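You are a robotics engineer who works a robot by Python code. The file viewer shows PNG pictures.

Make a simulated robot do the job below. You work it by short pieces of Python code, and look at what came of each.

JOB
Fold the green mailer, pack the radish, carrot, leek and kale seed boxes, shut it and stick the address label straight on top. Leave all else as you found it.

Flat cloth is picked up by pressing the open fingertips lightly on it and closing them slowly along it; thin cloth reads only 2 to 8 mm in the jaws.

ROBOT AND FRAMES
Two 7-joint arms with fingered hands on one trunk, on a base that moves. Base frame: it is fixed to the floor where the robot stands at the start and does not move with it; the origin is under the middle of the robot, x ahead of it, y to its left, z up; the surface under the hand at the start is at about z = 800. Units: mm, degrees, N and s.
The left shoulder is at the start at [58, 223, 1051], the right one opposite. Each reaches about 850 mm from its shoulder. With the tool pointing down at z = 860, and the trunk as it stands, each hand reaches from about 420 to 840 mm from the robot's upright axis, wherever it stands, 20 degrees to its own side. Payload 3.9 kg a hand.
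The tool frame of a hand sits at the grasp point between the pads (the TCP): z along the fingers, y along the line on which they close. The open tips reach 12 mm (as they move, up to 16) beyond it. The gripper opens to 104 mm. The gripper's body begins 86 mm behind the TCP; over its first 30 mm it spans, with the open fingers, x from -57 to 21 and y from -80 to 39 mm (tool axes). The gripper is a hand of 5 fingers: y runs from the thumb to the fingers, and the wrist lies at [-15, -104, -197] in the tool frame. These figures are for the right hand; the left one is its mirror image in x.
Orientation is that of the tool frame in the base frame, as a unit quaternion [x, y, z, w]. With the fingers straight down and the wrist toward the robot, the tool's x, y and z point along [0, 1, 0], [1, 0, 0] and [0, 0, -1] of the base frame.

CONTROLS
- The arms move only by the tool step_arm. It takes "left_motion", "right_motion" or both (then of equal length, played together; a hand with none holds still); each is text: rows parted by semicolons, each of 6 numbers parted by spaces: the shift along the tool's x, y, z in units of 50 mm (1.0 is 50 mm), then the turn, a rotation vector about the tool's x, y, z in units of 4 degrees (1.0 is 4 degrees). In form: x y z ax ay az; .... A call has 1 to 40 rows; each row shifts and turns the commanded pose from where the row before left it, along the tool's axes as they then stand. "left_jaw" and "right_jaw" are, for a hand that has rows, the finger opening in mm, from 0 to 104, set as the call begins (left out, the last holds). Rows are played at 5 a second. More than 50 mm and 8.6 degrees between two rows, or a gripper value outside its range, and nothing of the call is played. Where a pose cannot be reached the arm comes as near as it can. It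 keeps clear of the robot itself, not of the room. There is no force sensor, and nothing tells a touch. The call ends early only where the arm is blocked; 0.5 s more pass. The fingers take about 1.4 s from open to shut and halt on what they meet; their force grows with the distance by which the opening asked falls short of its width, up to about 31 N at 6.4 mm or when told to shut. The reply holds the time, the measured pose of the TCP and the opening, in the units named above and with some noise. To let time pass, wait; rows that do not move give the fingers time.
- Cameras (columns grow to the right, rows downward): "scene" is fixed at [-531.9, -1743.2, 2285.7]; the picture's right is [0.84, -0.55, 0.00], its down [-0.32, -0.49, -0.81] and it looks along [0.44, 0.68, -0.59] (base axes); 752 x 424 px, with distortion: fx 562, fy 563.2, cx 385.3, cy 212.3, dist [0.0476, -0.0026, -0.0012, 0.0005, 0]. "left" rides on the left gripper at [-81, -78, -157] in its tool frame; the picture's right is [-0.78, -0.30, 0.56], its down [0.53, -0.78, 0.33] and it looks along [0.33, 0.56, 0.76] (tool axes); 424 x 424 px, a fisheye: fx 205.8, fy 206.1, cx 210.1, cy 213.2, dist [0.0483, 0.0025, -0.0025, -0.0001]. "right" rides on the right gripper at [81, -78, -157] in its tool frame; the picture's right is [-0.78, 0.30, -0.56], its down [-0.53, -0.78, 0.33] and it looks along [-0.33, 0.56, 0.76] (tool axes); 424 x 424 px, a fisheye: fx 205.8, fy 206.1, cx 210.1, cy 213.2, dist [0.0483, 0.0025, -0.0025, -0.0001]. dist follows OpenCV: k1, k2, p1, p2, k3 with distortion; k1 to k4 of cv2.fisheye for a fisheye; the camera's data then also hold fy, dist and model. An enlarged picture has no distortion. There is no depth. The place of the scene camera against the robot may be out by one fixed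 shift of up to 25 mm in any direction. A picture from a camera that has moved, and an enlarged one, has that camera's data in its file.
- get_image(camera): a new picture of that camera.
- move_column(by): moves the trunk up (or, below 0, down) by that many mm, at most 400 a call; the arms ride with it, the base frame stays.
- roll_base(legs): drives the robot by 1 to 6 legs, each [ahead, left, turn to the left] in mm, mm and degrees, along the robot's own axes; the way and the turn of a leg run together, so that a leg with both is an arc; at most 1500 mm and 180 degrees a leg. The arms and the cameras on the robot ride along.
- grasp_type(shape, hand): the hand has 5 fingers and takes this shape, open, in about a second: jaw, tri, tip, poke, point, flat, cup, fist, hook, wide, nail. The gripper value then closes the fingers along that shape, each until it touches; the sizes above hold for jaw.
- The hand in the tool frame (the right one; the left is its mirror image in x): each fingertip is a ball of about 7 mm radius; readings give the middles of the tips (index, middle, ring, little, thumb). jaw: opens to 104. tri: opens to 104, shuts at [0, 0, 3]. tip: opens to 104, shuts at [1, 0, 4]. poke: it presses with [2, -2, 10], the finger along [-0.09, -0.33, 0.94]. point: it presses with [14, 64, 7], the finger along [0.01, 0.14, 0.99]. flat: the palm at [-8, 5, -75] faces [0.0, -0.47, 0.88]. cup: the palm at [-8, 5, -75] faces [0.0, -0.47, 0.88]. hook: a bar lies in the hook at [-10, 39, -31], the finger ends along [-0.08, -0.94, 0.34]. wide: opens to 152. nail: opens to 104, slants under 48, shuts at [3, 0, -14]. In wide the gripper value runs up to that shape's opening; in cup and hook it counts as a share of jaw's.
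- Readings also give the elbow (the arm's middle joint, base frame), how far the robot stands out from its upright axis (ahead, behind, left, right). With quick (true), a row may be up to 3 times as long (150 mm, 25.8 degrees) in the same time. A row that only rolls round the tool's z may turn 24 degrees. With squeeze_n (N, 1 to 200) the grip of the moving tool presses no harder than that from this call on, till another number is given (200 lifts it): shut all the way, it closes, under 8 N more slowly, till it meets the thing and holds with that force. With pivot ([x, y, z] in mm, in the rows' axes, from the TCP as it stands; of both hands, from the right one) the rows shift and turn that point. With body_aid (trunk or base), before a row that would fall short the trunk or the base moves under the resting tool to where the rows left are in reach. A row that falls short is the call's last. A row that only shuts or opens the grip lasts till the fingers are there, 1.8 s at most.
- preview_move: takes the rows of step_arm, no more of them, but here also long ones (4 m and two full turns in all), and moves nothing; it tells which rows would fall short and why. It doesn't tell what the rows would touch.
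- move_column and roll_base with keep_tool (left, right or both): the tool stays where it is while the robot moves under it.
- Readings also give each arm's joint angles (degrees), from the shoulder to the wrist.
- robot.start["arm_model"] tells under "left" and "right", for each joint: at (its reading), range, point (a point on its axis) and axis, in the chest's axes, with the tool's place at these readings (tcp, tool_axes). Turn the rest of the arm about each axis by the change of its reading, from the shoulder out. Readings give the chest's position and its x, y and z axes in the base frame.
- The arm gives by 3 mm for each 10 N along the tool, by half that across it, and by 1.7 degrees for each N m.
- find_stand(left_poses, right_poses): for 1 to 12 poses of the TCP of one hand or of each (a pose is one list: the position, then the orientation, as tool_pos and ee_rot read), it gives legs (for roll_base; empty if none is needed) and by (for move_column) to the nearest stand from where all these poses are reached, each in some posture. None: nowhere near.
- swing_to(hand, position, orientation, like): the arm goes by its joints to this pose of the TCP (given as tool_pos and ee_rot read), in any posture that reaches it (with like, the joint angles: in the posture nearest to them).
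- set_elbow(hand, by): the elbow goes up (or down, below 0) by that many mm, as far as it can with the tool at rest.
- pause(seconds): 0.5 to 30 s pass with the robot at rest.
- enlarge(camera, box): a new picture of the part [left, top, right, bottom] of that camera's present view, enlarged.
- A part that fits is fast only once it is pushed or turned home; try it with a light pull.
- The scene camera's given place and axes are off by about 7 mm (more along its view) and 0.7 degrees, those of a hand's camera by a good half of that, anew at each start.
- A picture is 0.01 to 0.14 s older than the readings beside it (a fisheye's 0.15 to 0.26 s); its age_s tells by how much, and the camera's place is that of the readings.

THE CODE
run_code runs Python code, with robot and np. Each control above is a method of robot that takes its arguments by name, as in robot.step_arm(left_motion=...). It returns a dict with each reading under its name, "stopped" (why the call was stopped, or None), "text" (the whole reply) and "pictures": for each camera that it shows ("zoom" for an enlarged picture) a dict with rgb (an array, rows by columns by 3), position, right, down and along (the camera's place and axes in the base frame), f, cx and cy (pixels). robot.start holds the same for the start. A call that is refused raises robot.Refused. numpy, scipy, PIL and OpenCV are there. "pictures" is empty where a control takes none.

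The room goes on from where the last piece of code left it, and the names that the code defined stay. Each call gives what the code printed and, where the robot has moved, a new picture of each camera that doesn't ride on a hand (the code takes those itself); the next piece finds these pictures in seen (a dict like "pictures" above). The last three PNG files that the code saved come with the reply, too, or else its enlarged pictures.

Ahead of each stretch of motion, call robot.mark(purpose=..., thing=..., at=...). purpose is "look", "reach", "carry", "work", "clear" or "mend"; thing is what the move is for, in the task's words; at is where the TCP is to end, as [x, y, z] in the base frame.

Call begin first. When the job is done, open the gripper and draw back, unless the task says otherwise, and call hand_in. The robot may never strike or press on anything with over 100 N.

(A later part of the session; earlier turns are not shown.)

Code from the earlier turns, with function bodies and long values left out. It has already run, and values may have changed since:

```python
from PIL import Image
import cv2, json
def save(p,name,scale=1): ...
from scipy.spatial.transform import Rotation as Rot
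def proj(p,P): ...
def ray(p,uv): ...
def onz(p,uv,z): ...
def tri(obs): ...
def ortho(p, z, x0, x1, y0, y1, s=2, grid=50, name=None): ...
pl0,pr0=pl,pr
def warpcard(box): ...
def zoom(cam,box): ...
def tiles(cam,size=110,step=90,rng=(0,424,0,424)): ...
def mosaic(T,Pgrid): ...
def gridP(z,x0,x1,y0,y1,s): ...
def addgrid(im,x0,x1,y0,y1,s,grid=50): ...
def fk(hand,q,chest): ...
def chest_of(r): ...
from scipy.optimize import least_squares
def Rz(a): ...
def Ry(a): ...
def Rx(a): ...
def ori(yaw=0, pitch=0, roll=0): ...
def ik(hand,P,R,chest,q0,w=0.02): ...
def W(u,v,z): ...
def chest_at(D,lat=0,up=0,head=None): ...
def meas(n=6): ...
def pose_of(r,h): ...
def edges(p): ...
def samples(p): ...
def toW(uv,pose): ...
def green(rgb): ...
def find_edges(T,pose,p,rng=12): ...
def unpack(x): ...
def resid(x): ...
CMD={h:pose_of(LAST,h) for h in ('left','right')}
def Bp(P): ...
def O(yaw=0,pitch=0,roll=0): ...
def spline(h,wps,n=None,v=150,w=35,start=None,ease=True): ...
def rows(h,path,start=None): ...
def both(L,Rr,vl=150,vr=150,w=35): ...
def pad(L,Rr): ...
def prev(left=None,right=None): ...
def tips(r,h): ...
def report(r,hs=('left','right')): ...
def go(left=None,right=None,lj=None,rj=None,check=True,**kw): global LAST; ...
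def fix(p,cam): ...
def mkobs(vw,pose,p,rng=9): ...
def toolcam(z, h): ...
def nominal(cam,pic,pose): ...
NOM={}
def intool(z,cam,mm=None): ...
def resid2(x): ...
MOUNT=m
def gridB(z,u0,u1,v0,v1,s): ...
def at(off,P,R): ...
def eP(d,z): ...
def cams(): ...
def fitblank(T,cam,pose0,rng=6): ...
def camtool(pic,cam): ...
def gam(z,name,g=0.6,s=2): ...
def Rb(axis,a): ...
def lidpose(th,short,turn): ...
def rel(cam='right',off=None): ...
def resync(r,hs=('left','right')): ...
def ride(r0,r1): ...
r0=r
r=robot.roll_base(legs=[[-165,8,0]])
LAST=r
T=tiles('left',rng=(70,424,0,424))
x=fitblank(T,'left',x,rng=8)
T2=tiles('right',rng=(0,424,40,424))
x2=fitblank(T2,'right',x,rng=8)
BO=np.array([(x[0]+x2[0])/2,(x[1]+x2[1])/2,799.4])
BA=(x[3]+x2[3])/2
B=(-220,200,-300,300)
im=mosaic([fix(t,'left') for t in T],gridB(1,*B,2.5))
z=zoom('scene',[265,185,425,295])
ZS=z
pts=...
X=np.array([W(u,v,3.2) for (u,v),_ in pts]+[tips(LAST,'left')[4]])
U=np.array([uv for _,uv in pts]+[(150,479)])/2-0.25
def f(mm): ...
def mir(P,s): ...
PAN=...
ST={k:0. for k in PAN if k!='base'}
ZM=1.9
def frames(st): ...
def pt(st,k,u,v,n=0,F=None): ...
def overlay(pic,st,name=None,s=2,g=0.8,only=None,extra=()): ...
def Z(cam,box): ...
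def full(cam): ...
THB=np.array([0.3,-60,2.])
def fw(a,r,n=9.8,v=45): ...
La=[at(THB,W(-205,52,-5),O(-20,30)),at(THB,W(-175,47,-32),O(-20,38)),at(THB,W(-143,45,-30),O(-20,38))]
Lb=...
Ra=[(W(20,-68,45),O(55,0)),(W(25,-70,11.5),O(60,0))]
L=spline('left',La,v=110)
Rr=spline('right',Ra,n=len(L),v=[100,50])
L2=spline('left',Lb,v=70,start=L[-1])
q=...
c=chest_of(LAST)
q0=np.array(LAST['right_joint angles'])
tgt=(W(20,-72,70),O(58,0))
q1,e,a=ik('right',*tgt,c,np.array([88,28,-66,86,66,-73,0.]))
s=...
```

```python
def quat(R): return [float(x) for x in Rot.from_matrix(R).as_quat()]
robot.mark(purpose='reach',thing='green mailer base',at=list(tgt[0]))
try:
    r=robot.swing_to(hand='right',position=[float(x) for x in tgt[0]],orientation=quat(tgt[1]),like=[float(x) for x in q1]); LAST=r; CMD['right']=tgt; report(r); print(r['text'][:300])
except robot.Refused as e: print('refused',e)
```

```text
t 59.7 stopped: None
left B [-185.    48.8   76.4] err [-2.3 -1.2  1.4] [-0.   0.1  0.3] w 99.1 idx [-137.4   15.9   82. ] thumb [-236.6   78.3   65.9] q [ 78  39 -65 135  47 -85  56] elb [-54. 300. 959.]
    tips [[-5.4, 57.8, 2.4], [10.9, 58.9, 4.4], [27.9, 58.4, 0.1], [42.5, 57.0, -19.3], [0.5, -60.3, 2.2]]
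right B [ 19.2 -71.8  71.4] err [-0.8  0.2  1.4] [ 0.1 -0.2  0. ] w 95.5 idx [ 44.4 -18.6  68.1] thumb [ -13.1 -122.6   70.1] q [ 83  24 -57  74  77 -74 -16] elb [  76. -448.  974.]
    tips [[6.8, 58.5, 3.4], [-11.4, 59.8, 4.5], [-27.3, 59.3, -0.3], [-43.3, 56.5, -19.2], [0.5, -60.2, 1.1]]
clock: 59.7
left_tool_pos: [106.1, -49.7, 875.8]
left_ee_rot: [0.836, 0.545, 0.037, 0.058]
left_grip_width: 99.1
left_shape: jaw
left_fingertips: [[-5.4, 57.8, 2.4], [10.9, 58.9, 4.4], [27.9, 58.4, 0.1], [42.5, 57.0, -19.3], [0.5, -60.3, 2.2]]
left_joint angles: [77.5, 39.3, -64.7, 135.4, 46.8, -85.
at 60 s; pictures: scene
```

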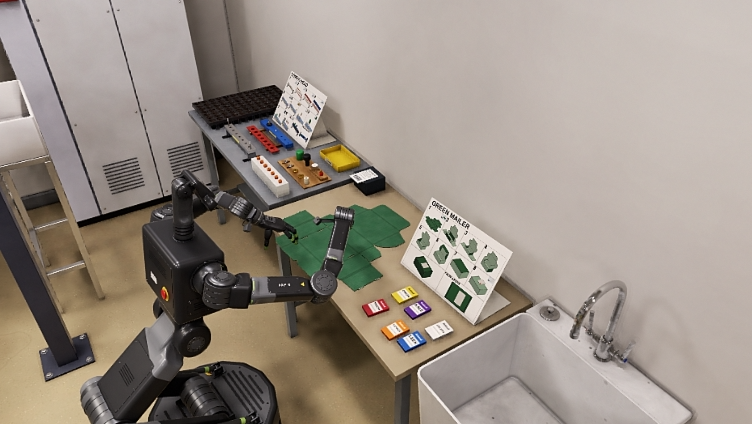

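```python
def nudge(h,d): CMD[h]=(CMD[h][0]+Rz(BA)@np.array(d,float),CMD[h][1])
nudge('left',(-2,-1.1,1.2)); nudge('right',(-0.5,0,1))
La=[at(THB,W(-208,56,0),O(-20,30)),at(THB,W(-178,48,-32),O(-18,38)),at(THB,W(-143,45,-31),O(-18,38))]
L=spline('left',La,v=90); Rr=spline('right',[(W(24,-78,35),O(60,0)),(W(25,-80,11.5),O(60,0))],n=len(L),v=[50,40])
robot.mark(purpose='reach',thing='green mailer front wall',at=list(L[-1][0]))
r=go(L,Rr,rj=0)
overlay(Z('scene',[265,200,385,290]),ST,'b.png'); save(full('left'),'l.png',2)
```

```text
9 rows: every row is in reach
t 62.3 stopped: None
left B [-102.6   32.3    8.7] err [-3.3  1.8  1.2] [-0.   0.2  0.1] w 103.8 idx [-59.4  12.7  42.3] thumb [-150.7   47.8  -30.5] q [ 57  38 -76 126 -14 -67  74] elb [-96. 285. 869.]
    tips [[-5.4, 57.8, 2.4], [10.9, 58.9, 4.4], [27.9, 58.4, 0.1], [42.5, 57.0, -19.3], [0.1, -64.0, -0.1]]
right B [ 27.  -79.5  15.4] err [2.  0.5 3.9] [ 0.3 -0.1 -0.2] w 46.2 idx [ 34.2 -53.9  11.6] thumb [  10.3 -110.3   11.9] q [ 79  24 -58  70  78 -69 -23] elb [  71. -453.  951.]
    tips [[6.6, 25.7, 4.0], [-10.2, 26.7, 4.0], [-27.2, 27.9, -0.4], [-43.3, 42.3, -11.7], [-1.1, -35.0, 3.3]]
at 62 s; pictures: scene, b.png, l.png
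```

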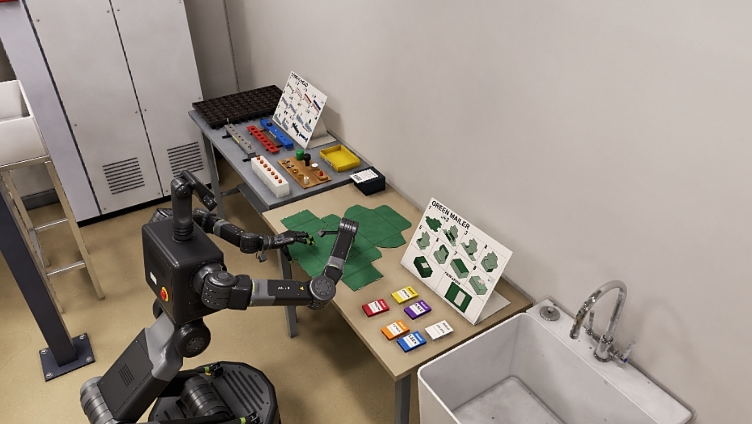

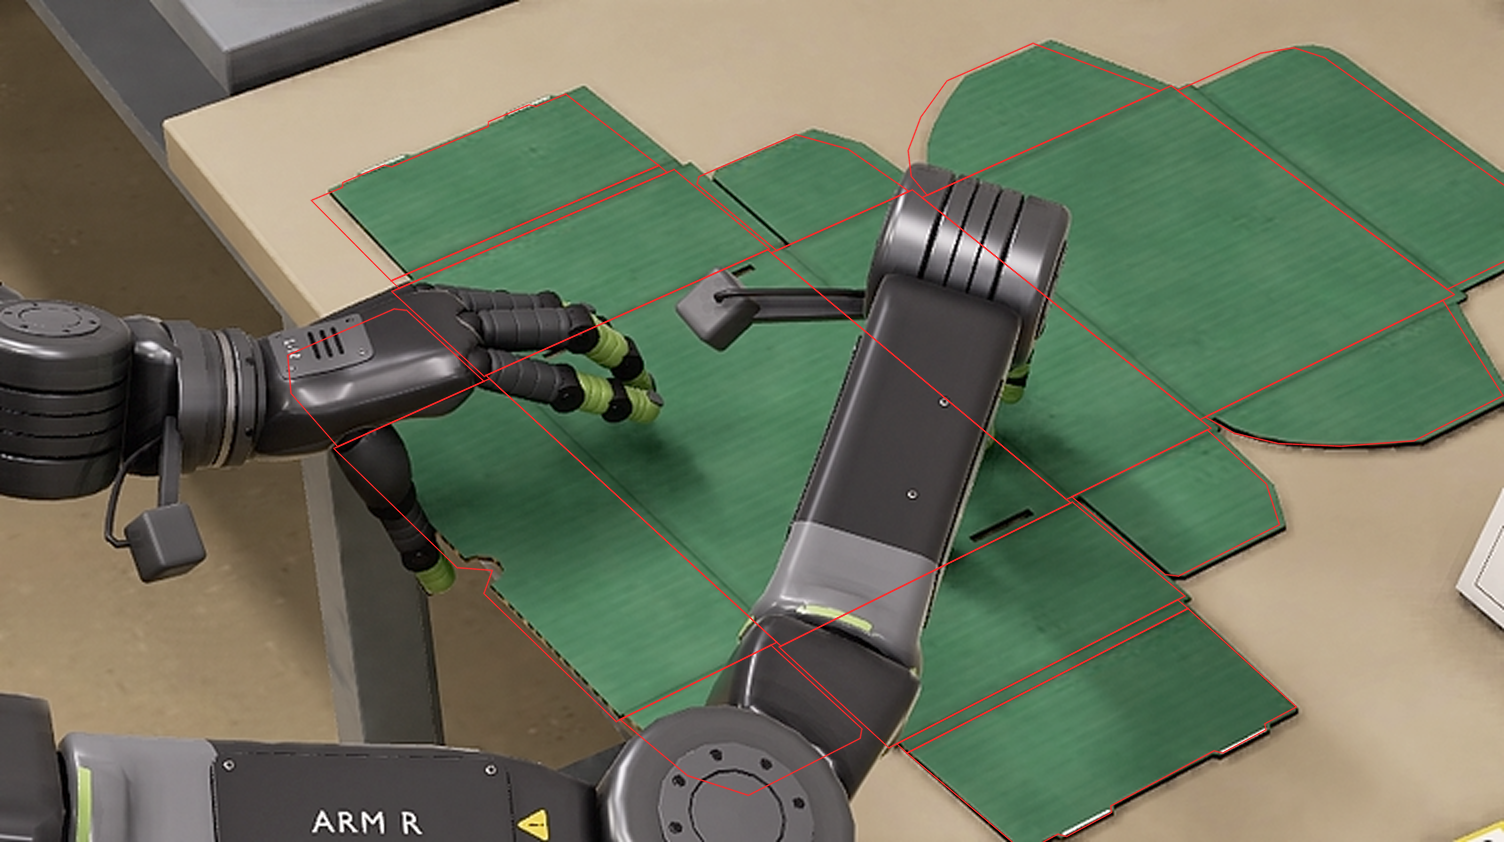

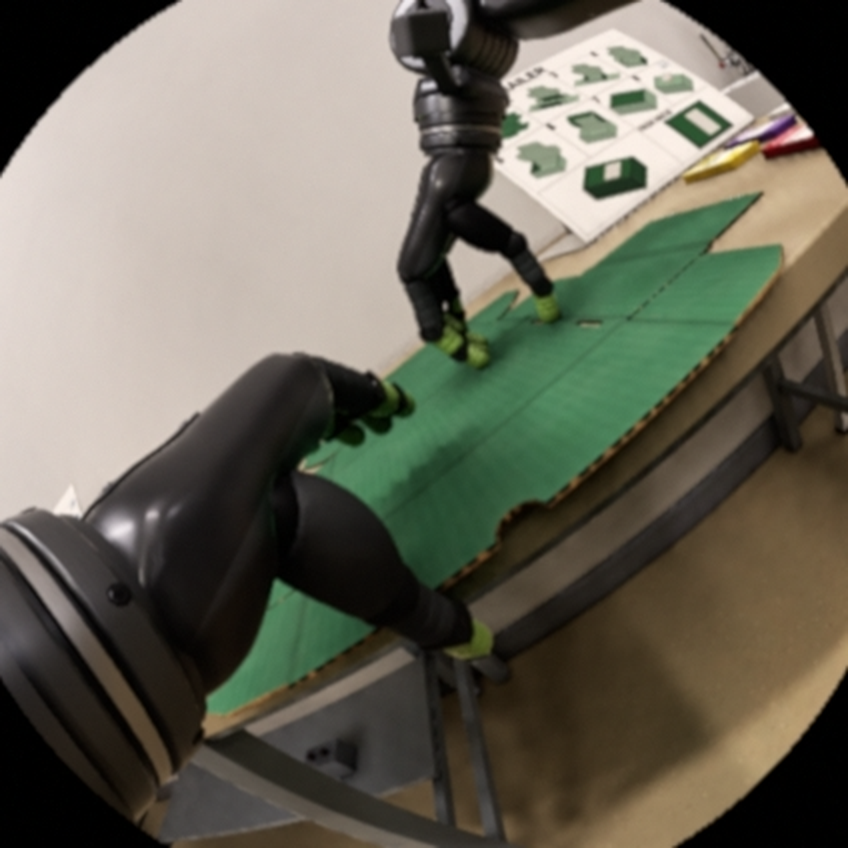

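```python
def fit_state(st,free,obs,s=2,prior=None):
    st=dict(st); x0=np.array([st[k] for k in free])
    def f(x):
        st.update(zip(free,x)); F=frames(st); R=[]
        for o in obs:
            pic,k,uv,px=o[:4]; n=o[4] if len(o)>4 else 0.7
            X=pt(st,k,*uv,n,F); R.append((proj(pic,X[None])[0]-((np.array(px)+0.5)/s-0.5))*np.linalg.norm(X-pic['position'])/pic['f'])
        return np.r_[np.concatenate(R),(x-x0)*0.01]
    so=least_squares(f,x0); st.update(zip(free,map(float,so.x)))
    print({k:round(st[k],1) for k in free},'res',so.fun[:2*len(obs)].round(1)); return st
def rebase(st):
    global BO,BA
    BO=W(st['du'],st['dv'],0); BA+=st['yaw']; st.update(du=0.,dv=0.,yaw=0.); return st
z=Z('scene',[265,200,385,290])
ST=fit_state(ST,['du','dv','yaw'],[(z,'inL',(71,285.2),(586,86)),(z,'inL',(-71,285.2),(328,190)),(z,'dustL',(276.5,179.2),(1050,40)),(z,'inR',(71,-285.2),(1298,709)),(z,'ebR',(140,-187.5),(1285,527)),(z,'lid',(308,-107.7),(1466,297))])
ST=rebase(ST)
THCH=[((0.3,-60,2),8.4),((0.3,-58.5,-17),9.5),((0.3,-46,-48),12)]
def chain(CH,n=6):
    P=[];r=[]
    for (a,ra),(b,rb) in zip(CH[:-1],CH[1:]):
        for t in np.linspace(0,1,n): P.append(np.array(a)*(1-t)+np.array(b)*t); r.append(ra*(1-t)+rb*t)
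    return np.array(P),np.array(r)
def fw_touch(a,r,R,v=45):
    CP,Cr=chain(THCH); d=np.array([-np.cos(np.radians(a)),np.sin(np.radians(a))])
    for n in np.arange(45,5,-0.25):
        P,_=at(THB,fw(a,r,n,v),R); q=np.array([Bp(x)[[0,2]] for x in CP@R.T+P])-np.array([-77,ZM])
        t=np.clip(q@d,0,80); dist=np.linalg.norm(q-np.outer(t,d),axis=1)-Cr-1.3
        if dist.min()<0: break
    return (P,R),n
Lb=[]
for a,rr,o in [(10,76,(-18,40)),(25,73,(-17,40)),(45,69,(-15,36)),(70,65,(-13,27)),(95,62,(-11,17)),(113,62,(-10,10))]:
    w,n=fw_touch(a,rr,O(*o)); Lb.append(w); print(a,n,Bp(w[0]).round())
print(Bp(CMD['left'][0]).round())
L=spline('left',Lb,v=65)
L+=spline('left',[(W(-60,42,66),O(-6,4))],v=70,start=L[-1])
prev(L)
```

```text
{'du': 4.6, 'dv': -0.4, 'yaw': -1.1} res [-0.9  0.4  0.   0.1  1.   0.6 -0.4 -0.4  0.  -0.7  0.3  0.1]
10 19.25 [-113.   31.   36.]
25 16.25 [-107.   32.   58.]
45 13.5 [-90.  32.  78.]
70 10.0 [-57.  33.  89.]
95 9.5 [-25.  34.  84.]
113 9.5 [-4. 35. 75.]
[-104.   29.    8.]
21 rows: every row is in reach
at 62 s; pictures: scene, 508_zoom.png
```

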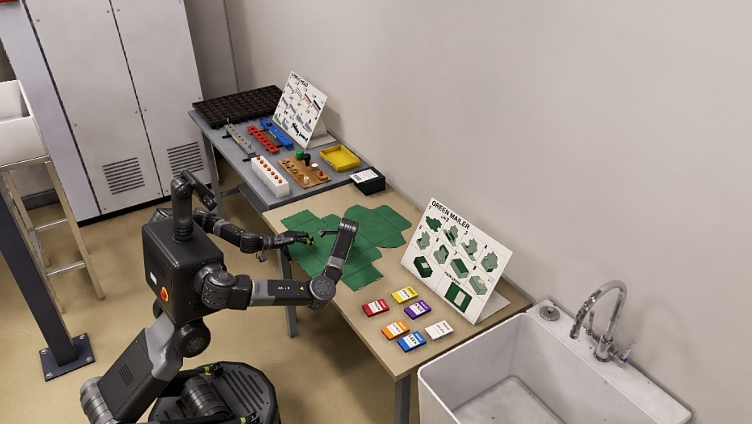

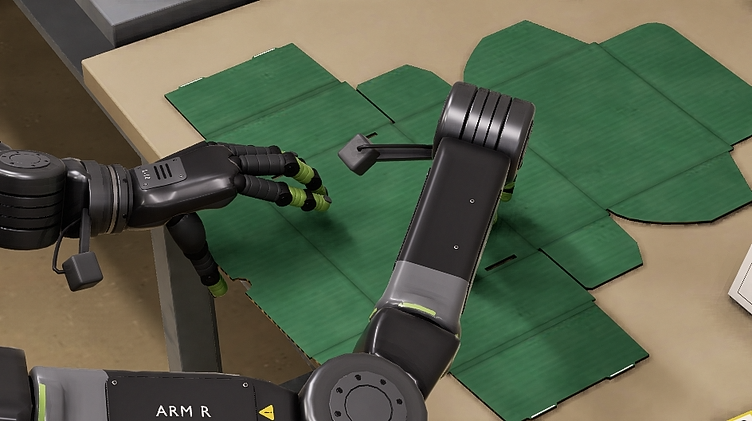

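```python
Lb=[fw_touch(a,rr,O(*o))[0] for a,rr,o in [(10,72,(-18,41)),(25,70,(-17,41)),(45,67,(-15,36)),(70,64,(-13,27)),(95,62,(-11,17)),(113,62,(-10,10))]]
L=spline('left',Lb,v=65)
L+=spline('left',[(W(-62,42,68),O(-6,4))],v=70,start=L[-1])
robot.mark(purpose='work',thing='green mailer front wall',at=list(L[-1][0]))
r=go(L)
ST['front']=90
z=Z('scene',[265,200,385,290]); overlay(z,ST,'b.png'); fl=full('left'); overlay(fl,ST,'l.png'); fr=full('right'); overlay(fr,ST,'r.png');
```

```text
22 rows: every row is in reach
t 67.1 stopped: None
left B [-61.1  40.6  68.1] err [ 0.9 -1.4  0.1] [-0.  -0.3  0. ] w 98.6 idx [-4.1 29.3 70. ] thumb [-119.    46.6   61.7] q [ 80  25 -65 107  39 -92  60] elb [ -5. 233. 957.]
    tips [[-5.4, 57.8, 2.4], [10.9, 58.9, 4.4], [27.9, 58.4, 0.1], [42.5, 57.0, -19.3], [-0.1, -58.6, 2.0]]
right B [ 23.2 -78.2  14.6] err [1.3 1.  3.1] [ 0.2 -0.2 -0.1] w 0.0 idx [ 17.9 -75.2  11.7] thumb [ 26.2 -76.   15.4] q [ 78  24 -58  71  78 -69 -22] elb [  70. -454.  952.]
    tips [[6.1, 0.0, 2.9], [-13.6, 2.3, 3.6], [-27.5, 3.6, -0.3], [-42.0, 37.1, -12.0], [-1.5, 3.4, -0.8]]
at 67 s; pictures: scene, b.png, l.png, r.png
```

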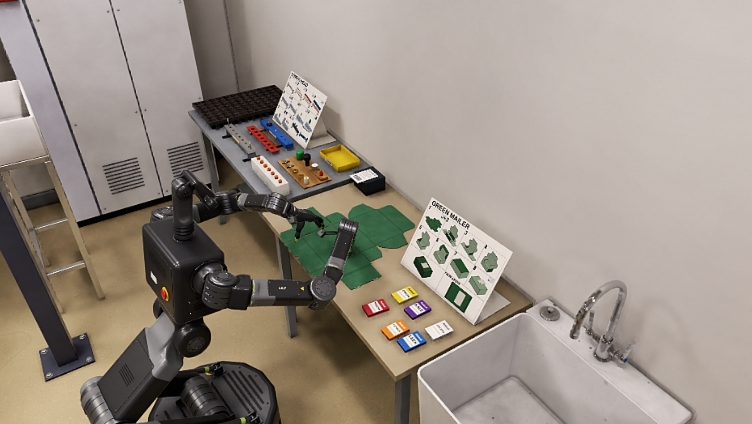

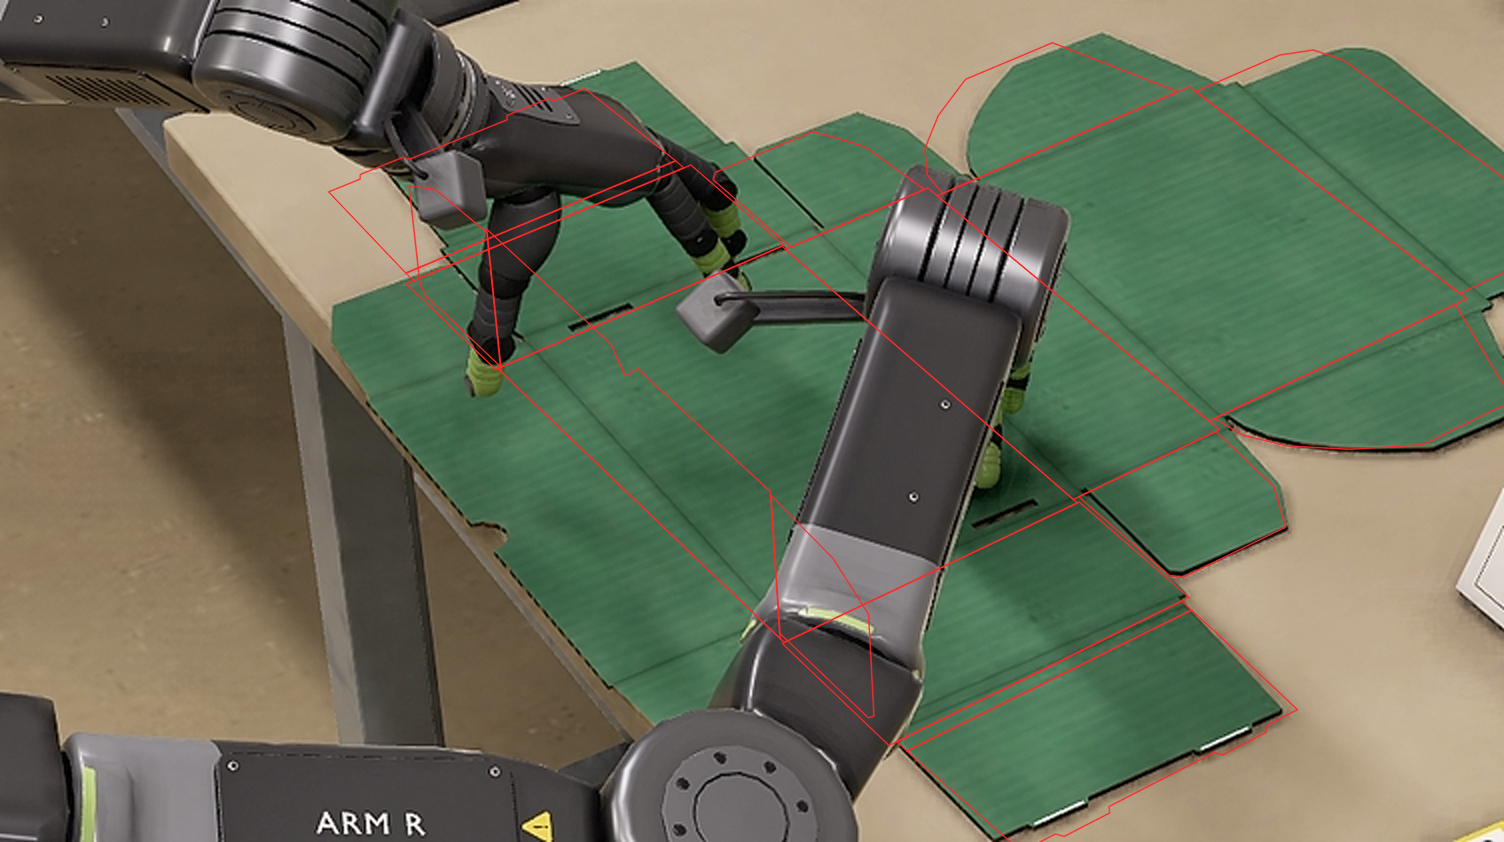

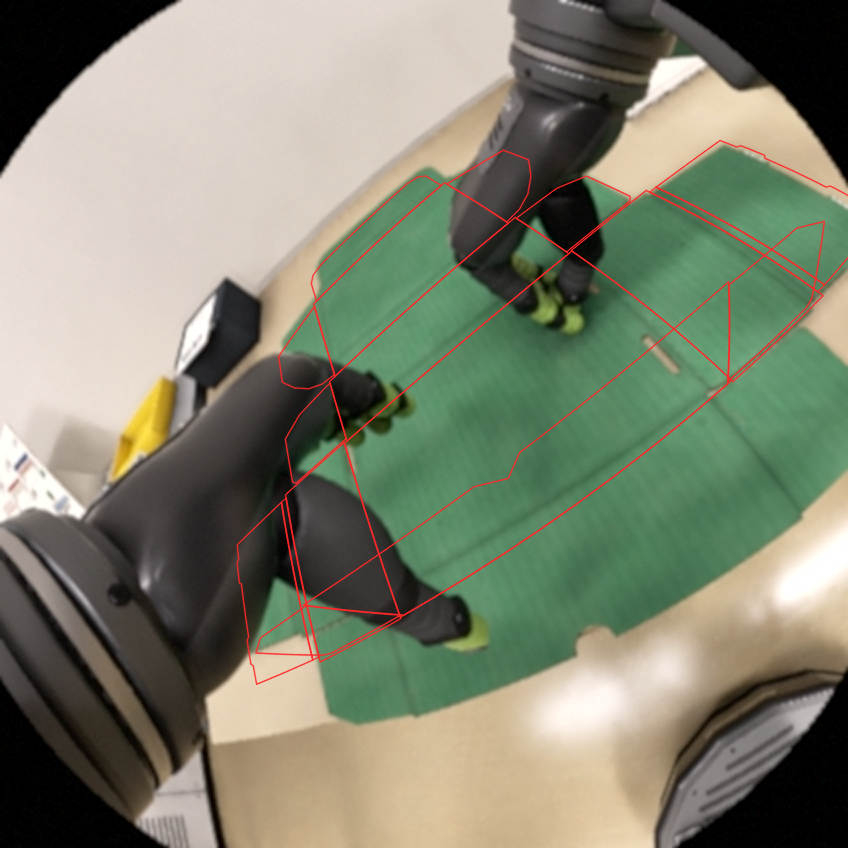

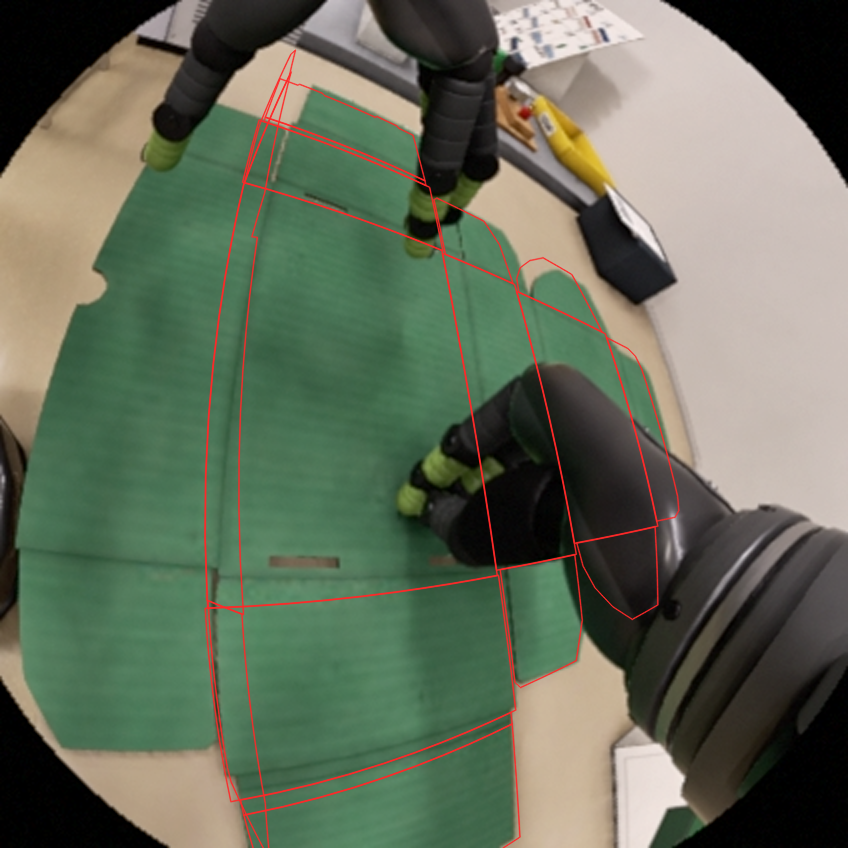

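```python
ST['front']=0
ST=fit_state(ST,['du','dv','yaw','front'],[(z,'inL',(71,285.2),(636,62)),(z,'dustL',(276.5,179.2),(1103,33)),(z,'inR',(71,-285.2),(1283,710)),(z,'ebR',(140,-187.5),(1287,528)),(z,'outR',(78,-199.7),(1186,596)),(z,'efL',(-140,187.5),(331,343)),(z,'front',(-158,115.6),(368,402)),(z,'front',(-158,-115.6),(612,686)),(fl,'front',(-158,115.6),(416,714)),(fl,'front',(-158,-115.6),(802,517))])
ST=rebase(ST); print(BO,BA, Bp([163,-40,800]), Bp([*LAST['robot x, y, heading'][:2],0]))
for yaw,pitch,u in [(-25,60,-130),(-35,65,-130),(-20,70,-130),(-45,70,-130)]:
    L=spline('left',[(W(-150,60,70),O(yaw/2,pitch/2)),(W(-195,60,10),O(yaw,pitch)),(W(u,45,3),O(yaw,pitch))],v=110)
    print(yaw,pitch); prev(L)
    c=chest_of(LAST); q=np.array(LAST['left_joint angles'])
    for P,R in L: q,e,a=ik('left',P,R,c,q)
    pp=fk('left',q,c)[2]; print(q.round(),'elbow',pp[3].round(),'wrist',pp[5].round())
```

```text
{'du': 12.5, 'dv': 6.5, 'yaw': -3.5, 'front': -3.3} res [ -0.6   1.2  -0.3   1.1   0.1  -0.2   0.8  -0.5  -0.1  -1.2   0.5 -13.
  -0.9   4.3  -1.3   4.3   2.9   0.   -0.3  -1.2]
[311.46023758 -73.0438531  799.4       ] 0.893820575364114 [-147.92670614   35.35573474    0.6       ] [-623.95372525  -65.23073096 -799.4       ]
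-25 60
14 rows: every row is in reach
[ 40.  49. -70. 119. -65. -38. 109.] elbow [-181.  325.  855.] wrist [-17.  75. 811.]
-35 65
16 rows: every row is in reach
[ 34.  48. -60. 112. -98. -25. 142.] elbow [-201.  323.  844.] wrist [  5. 107. 791.]
-20 70
16 rows: every row is in reach
[ 43.  45. -80. 114. -81. -53. 120.] elbow [-164.  313.  850.] wrist [-23.  56. 772.]
-45 70
18 rows: every row is in reach
[ 14.  28. -23. 104. -34.  26.  66.] elbow [-254.  232.  761.] wrist [ 32. 135. 772.]
at 67 s; pictures: scene
```

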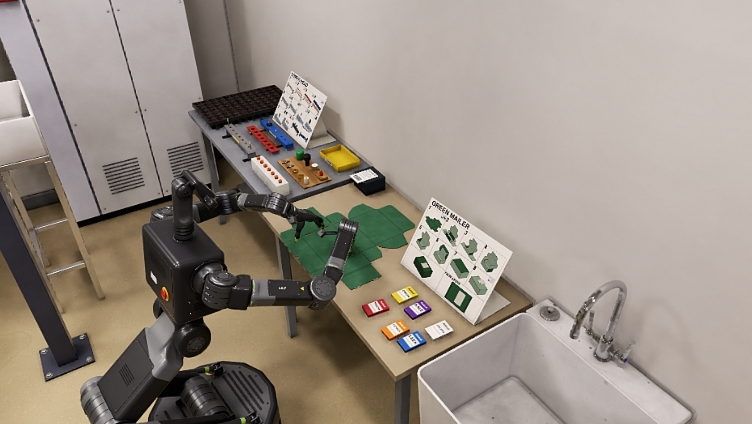

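```python
r0=LAST
robot.mark(purpose='mend',thing='green mailer blank',at=list(CMD['right'][0]+np.array([-70,0,0])))
r=robot.roll_base(legs=[[-70,6,0]]); LAST=r; ride(r0,r); report(r); print(r['robot x, y, heading'])
T2=tiles('right',rng=(0,424,40,424)); x2=[BO[0]-70,BO[1],802.4,BA]
for rng in (14,6): x2=fitblank(T2,'right',x2,rng=rng); print(x2)
T=tiles('left',rng=(70,424,0,424)); x=fitblank(T,'left',x2,rng=6); print(x)
BO=np.array([(x[0]+x2[0])/2,(x[1]+x2[1])/2,799.4]); BA=(x[3]+x2[3])/2; ST['front']=0
z=Z('scene',[245,200,385,300]); overlay(z,ST,'b.png'); fl=full('left'); overlay(fl,ST,'l.png');
```

```text
t 68.5 stopped: None
left B [-145.6   29.8   67.8] err [ 1.6 -6.  -0.2] [-0.   0.  -0.2] w 98.6 idx [-88.   22.1  69.4] thumb [-203.9   32.    61.7] q [ 80  25 -65 107  40 -92  60] elb [-72. 231. 958.]
    tips [[-5.4, 57.8, 2.4], [10.9, 58.9, 4.4], [27.9, 58.4, 0.1], [42.5, 57.0, -19.3], [-0.1, -58.6, 2.0]]
right B [-53.3 -85.4  14.5] err [ 1.9 -6.1  3. ] [ 0.2 -0.2 -0.5] w 0.0 idx [-58.8 -82.8  11.6] thumb [-50.5 -83.   15.3] q [ 79  24 -58  70  78 -69 -23] elb [  -0. -454.  951.]
    tips [[6.1, 0.0, 2.9], [-13.6, 2.3, 3.6], [-27.5, 3.6, -0.3], [-42.0, 37.1, -12.0], [-1.5, 3.4, -0.8]]
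[-381.4, -147.9, 6.4]
right 4
0.09932231720727902
[191.20808365 -83.76151328 804.01447482   6.3542396 ]
right 5
3.552713678800501e-14
[-176.78664325 -256.10966696  976.1636517     3.35936136]
Traceback (most recent call last):
  File "code39", line 7, in <module>
    T=tiles('left',rng=(70,424,0,424)); x=fitblank(T,'left',x2,rng=6); print(x)
                                          ~~~~~~~~^^^^^^^^^^^^^^^^^^^
  File "code19", line 4, in fitblank
    vw=dict(cam=cam,T=T); o=mkobs(vw,pose0,PB,rng); mm=MOUNT[cam]
                            ~~~~~^^^^^^^^^^^^^^^^^
  File "code14", line 10, in mkobs
    d=np.array([(X-cf['position']) for i,X in o]); d=d/np.linalg.norm(d,axis=1)[:,None]
                                                       ~~~~~~~~~~~~~~^^^^^^^^^^
numpy.exceptions.AxisError: axis 1 is out of bounds for array of dimension 1
at 69 s; pictures: scene, 565_zoom.png, 566_zoom.png, 567_zoom.png
```

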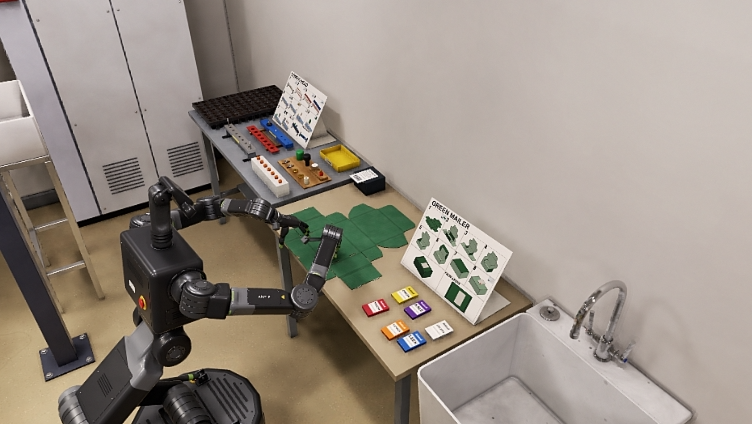

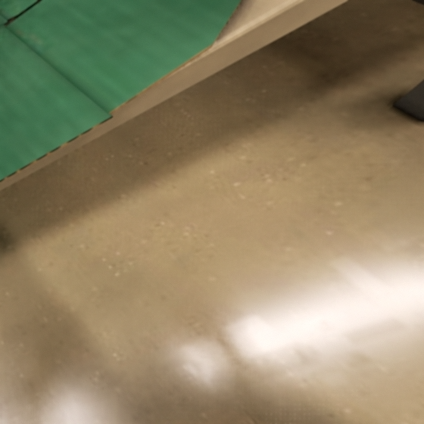

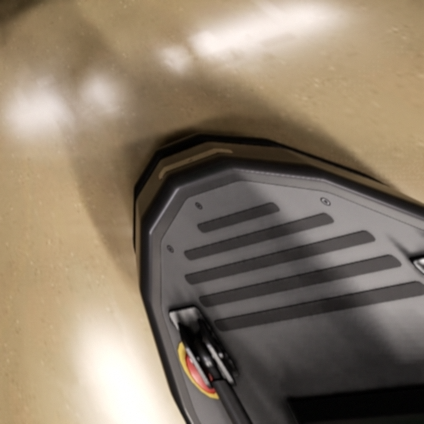

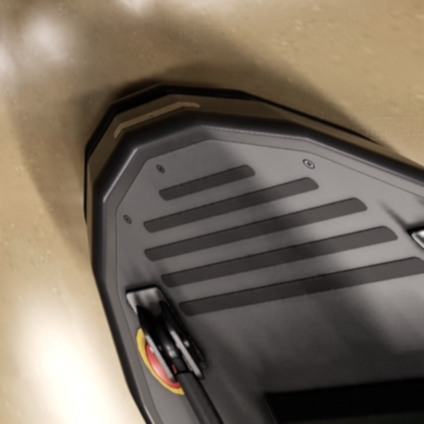

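```python
ST['front']=0
z=Z('scene',[265,195,405,295]); overlay(z,ST,'b.png'); fl=full('left'); overlay(fl,ST,'l.png'); fr=full('right'); overlay(fr,ST,'r.png');
x2=[BO[0],BO[1],802.4,BA]
for rng in (14,6): x2=fitblank(T2,'right',x2,rng=rng); print(x2)
x=fitblank(T,'left',x2,rng=6); print(x)
```

```text
right 120
0.25959596474691826
[314.10919164 -72.79623781 802.98732613   0.85829285]
right 125
0.24685426034404365
[314.08110033 -72.85665254 803.07494485   0.84682168]
left 104
0.18495952525015402
[312.19870308 -72.37479633 803.08392604   0.85108142]
at 69 s; pictures: b.png, l.png, r.png
```

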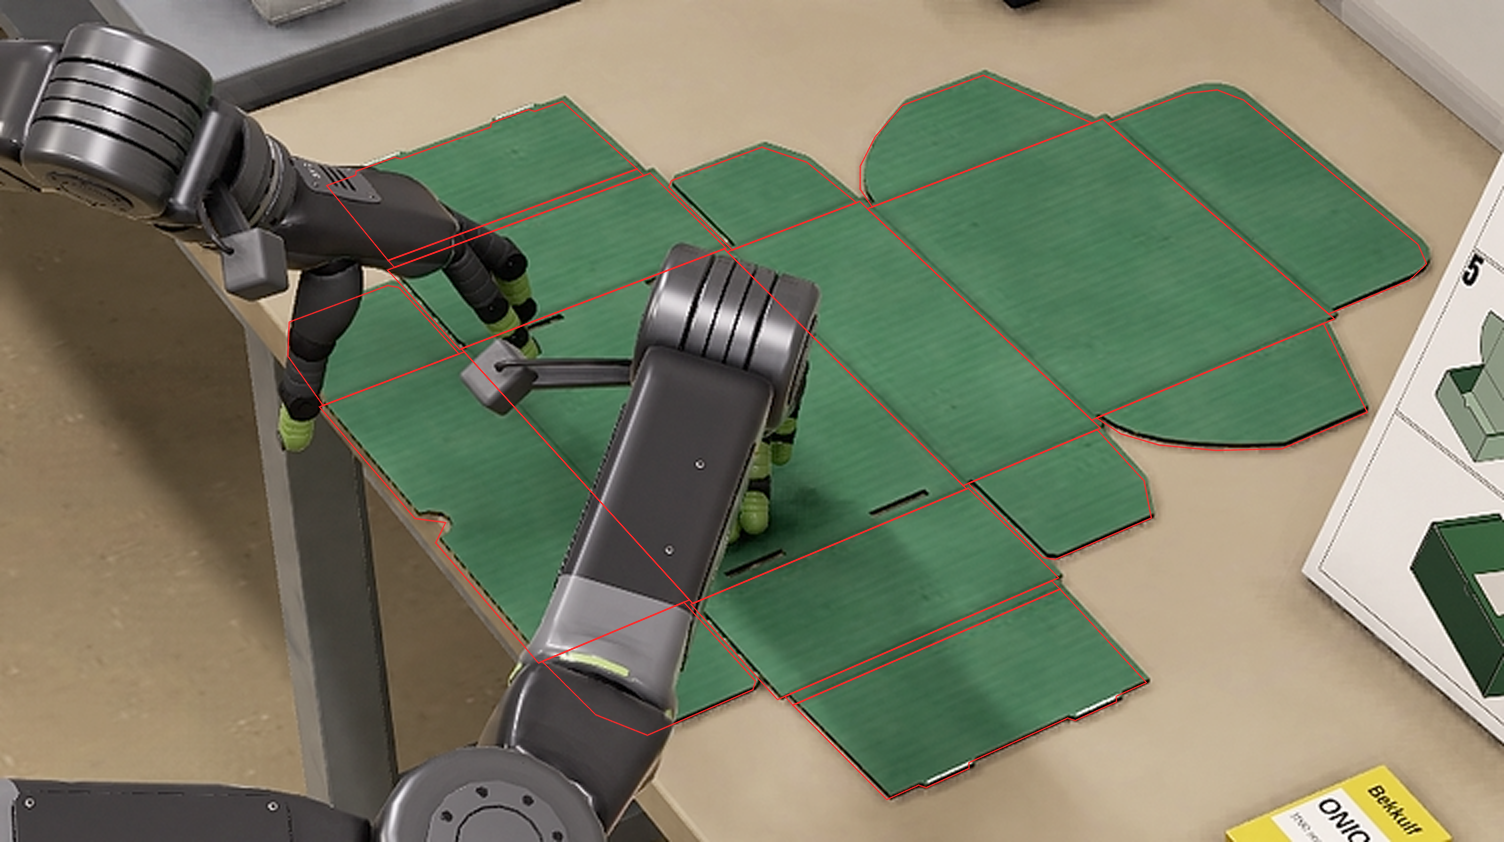

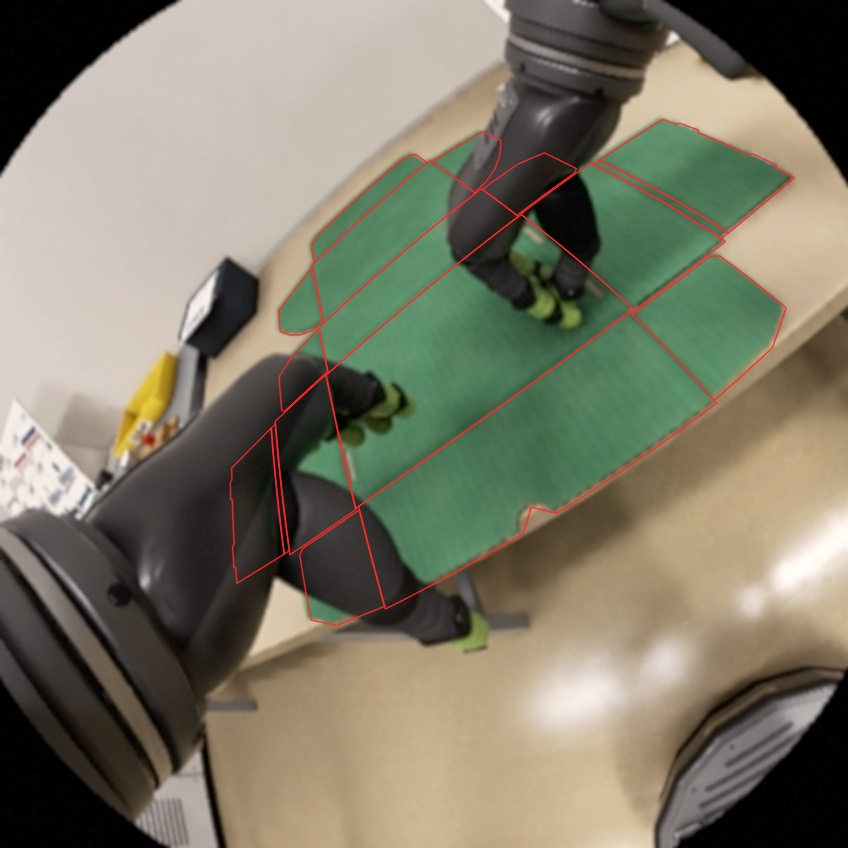

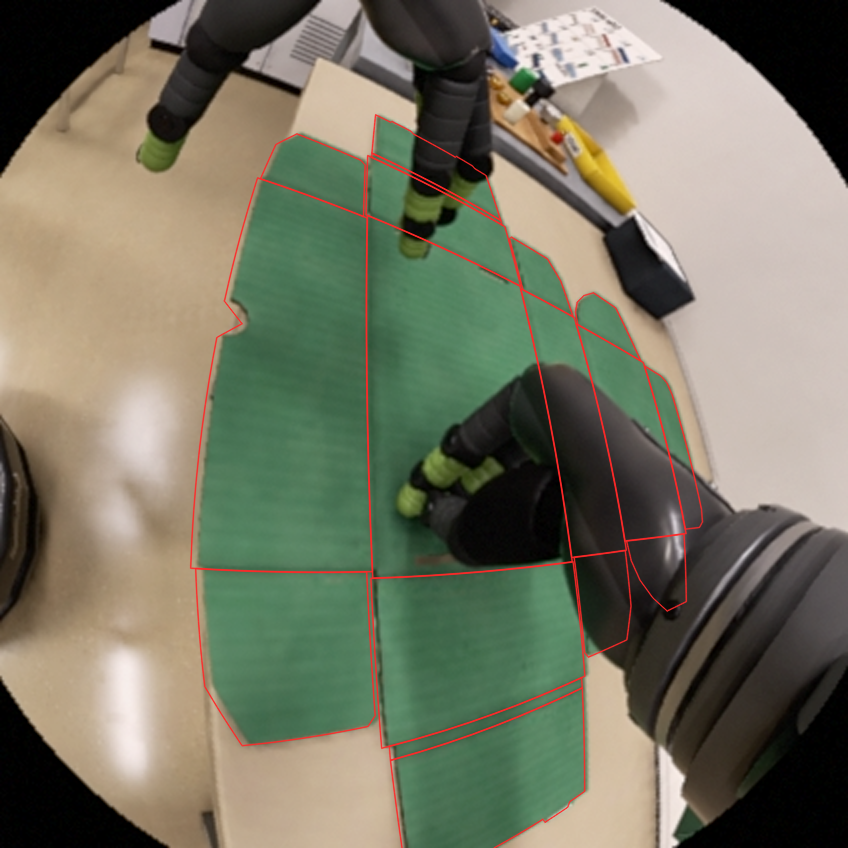

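```python
BO=np.array([313.1,-72.6,799.4]); BA=0.85
for h in CMD: CMD[h]=(CMD[h][0]+np.array([1.7,-6,0]),Rz(-0.3)@CMD[h][1])
MID=np.array([11,59,4.3])
RL=O(-10,40)
L=spline('left',[at(MID,W(-85,22,55),O(-9,24)),at(MID,W(-72,22,25),RL),at(MID,W(-70,22,8.0),RL)],v=[100,80,35])
Rr=spline('right',[(W(-54,-84,32),O(64,0)),(W(-20,-110,50),O(64,0))],v=[50,70])
prev(L,Rr)
robot.mark(purpose='mend',thing='green mailer blank',at=list(L[-1][0]))
r=go(L,Rr)
print([Bp(t).round(1) for t in tips(r,'left')])
z=Z('scene',[265,195,405,295]); overlay(z,ST,'b.png');
```

```text
11 rows: every row is in reach
11 rows: every row is in reach
t 72.0 stopped: None
left B [-120.4   19.8  -25.8] err [-1.3  0.3  0.8] [ 0.2  0.1 -0. ] w 98.9 idx [-74.7   5.   10. ] thumb [-163.4   27.4  -64.9] q [ 56  32 -74 110 -20 -57  78] elb [-155.  259.  858.]
    tips [[-6.5, 59.5, 3.0], [11.2, 59.9, 4.5], [27.9, 58.4, 0.1], [42.5, 57.0, -19.3], [-0.1, -58.6, 2.0]]
right B [ -21.6 -109.3   51.5] err [-1.6  0.7  1.5] [ 0.2 -0.2 -0.4] w 0.0 idx [ -27.1 -106.6   48.6] thumb [ -18.8 -106.9   52.3] q [ 84  22 -56  60  80 -73 -29] elb [   9. -440.  977.]
    tips [[6.1, 0.0, 2.9], [-13.6, 2.3, 3.6], [-27.5, 3.6, -0.3], [-42.0, 37.1, -12.0], [-1.5, 3.4, -0.8]]
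[array([-74.7,   5. ,  10. ]), array([-70.4,  22.2,   9.2]), array([-71.4,  39.4,  11.6]), array([-82.2,  56.1,  25.7]), array([-163.4,   27.4,  -64.9])]
at 72 s; pictures: scene, b.png
```

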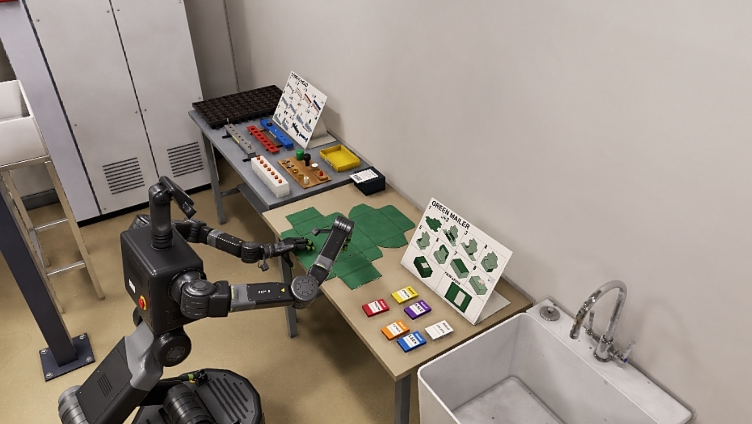

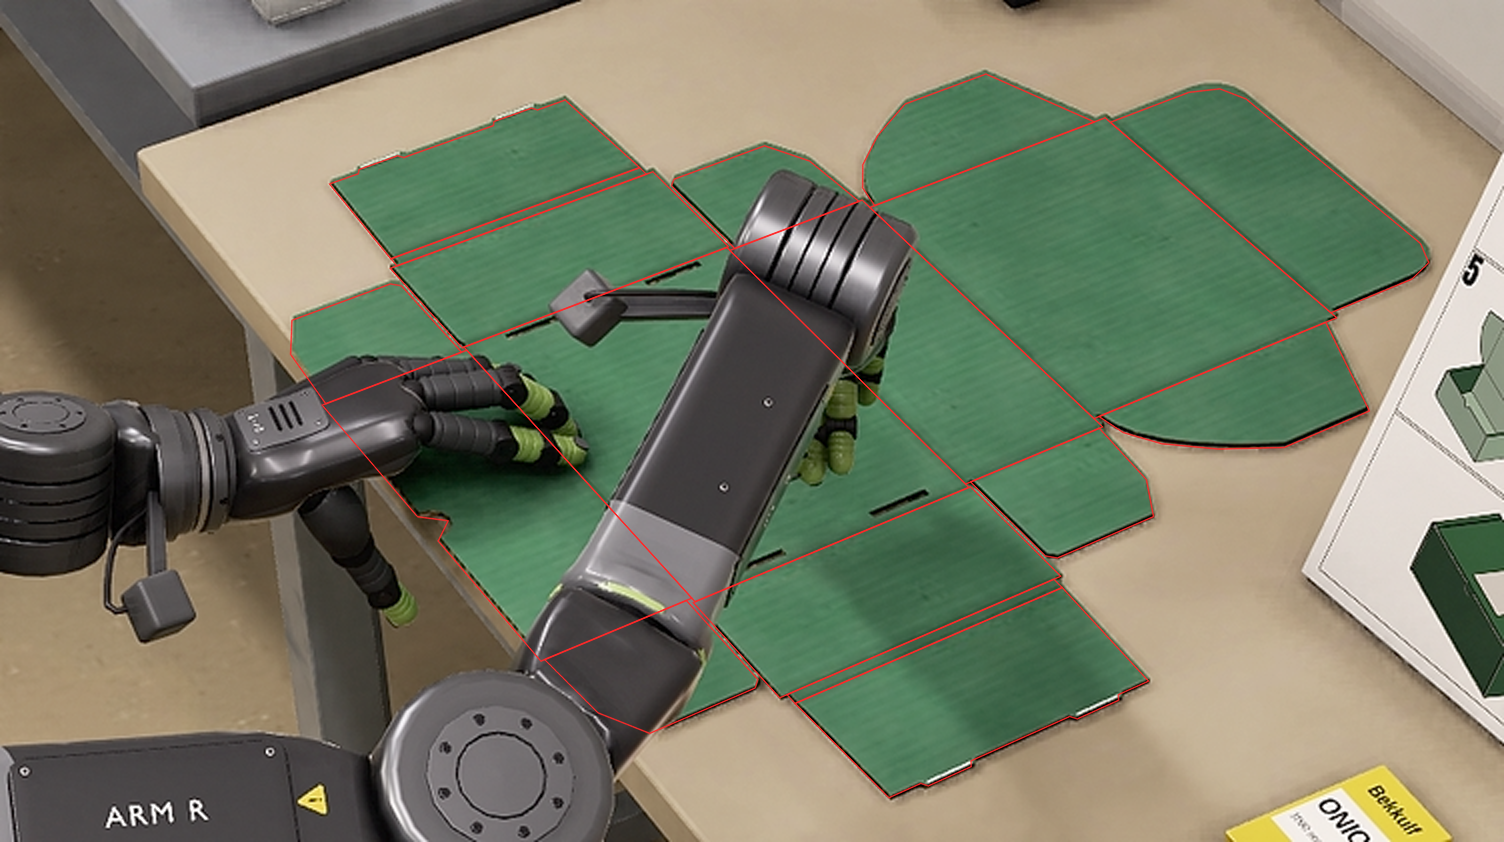

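```python
L=spline('left',[at(MID,W(-74,22,7.0),RL),at(MID,W(-132,22,7.0),RL)],v=[25,60])
robot.mark(purpose='carry',thing='green mailer blank',at=list(L[-1][0]))
r=go(L)
print([Bp(t).round(1) for t in tips(r,'left')])
s2=dict(ST,du=-60)
z=Z('scene',[255,195,395,305]); overlay(z,s2,'b.png');
```

```text
7 rows: every row is in reach
t 73.9 stopped: None
left B [-180.3   21.5  -26.9] err [0.8 2.  0.7] [ 0.  -0.2  0. ] w 96.2 idx [-136.4    6.5    9.7] thumb [-224.4   29.   -66.9] q [ 52  36 -76 120 -25 -64  79] elb [-181.  277.  851.]
    tips [[-7.1, 58.6, 1.6], [11.2, 59.9, 4.5], [27.9, 58.4, 0.1], [42.5, 57.0, -19.3], [-0.3, -60.0, 1.7]]
right B [ -21.6 -109.3   51.4] err [-1.6  0.7  1.4] [ 0.2 -0.2 -0.4] w 0.0 idx [ -27.1 -106.6   48.5] thumb [ -18.8 -106.9   52.2] q [ 84  22 -56  60  80 -73 -29] elb [   9. -440.  977.]
    tips [[6.1, 0.0, 2.9], [-13.6, 2.3, 3.6], [-27.5, 3.6, -0.3], [-42.0, 37.1, -12.0], [-1.5, 3.4, -0.8]]
[array([-136.4,    6.5,    9.7]), array([-130.4,   24. ,    8.3]), array([-131.4,   41.2,   10.7]), array([-142.3,   57.9,   24.7]), array([-224.4,   29. ,  -66.9])]
at 74 s; pictures: scene, b.png
```

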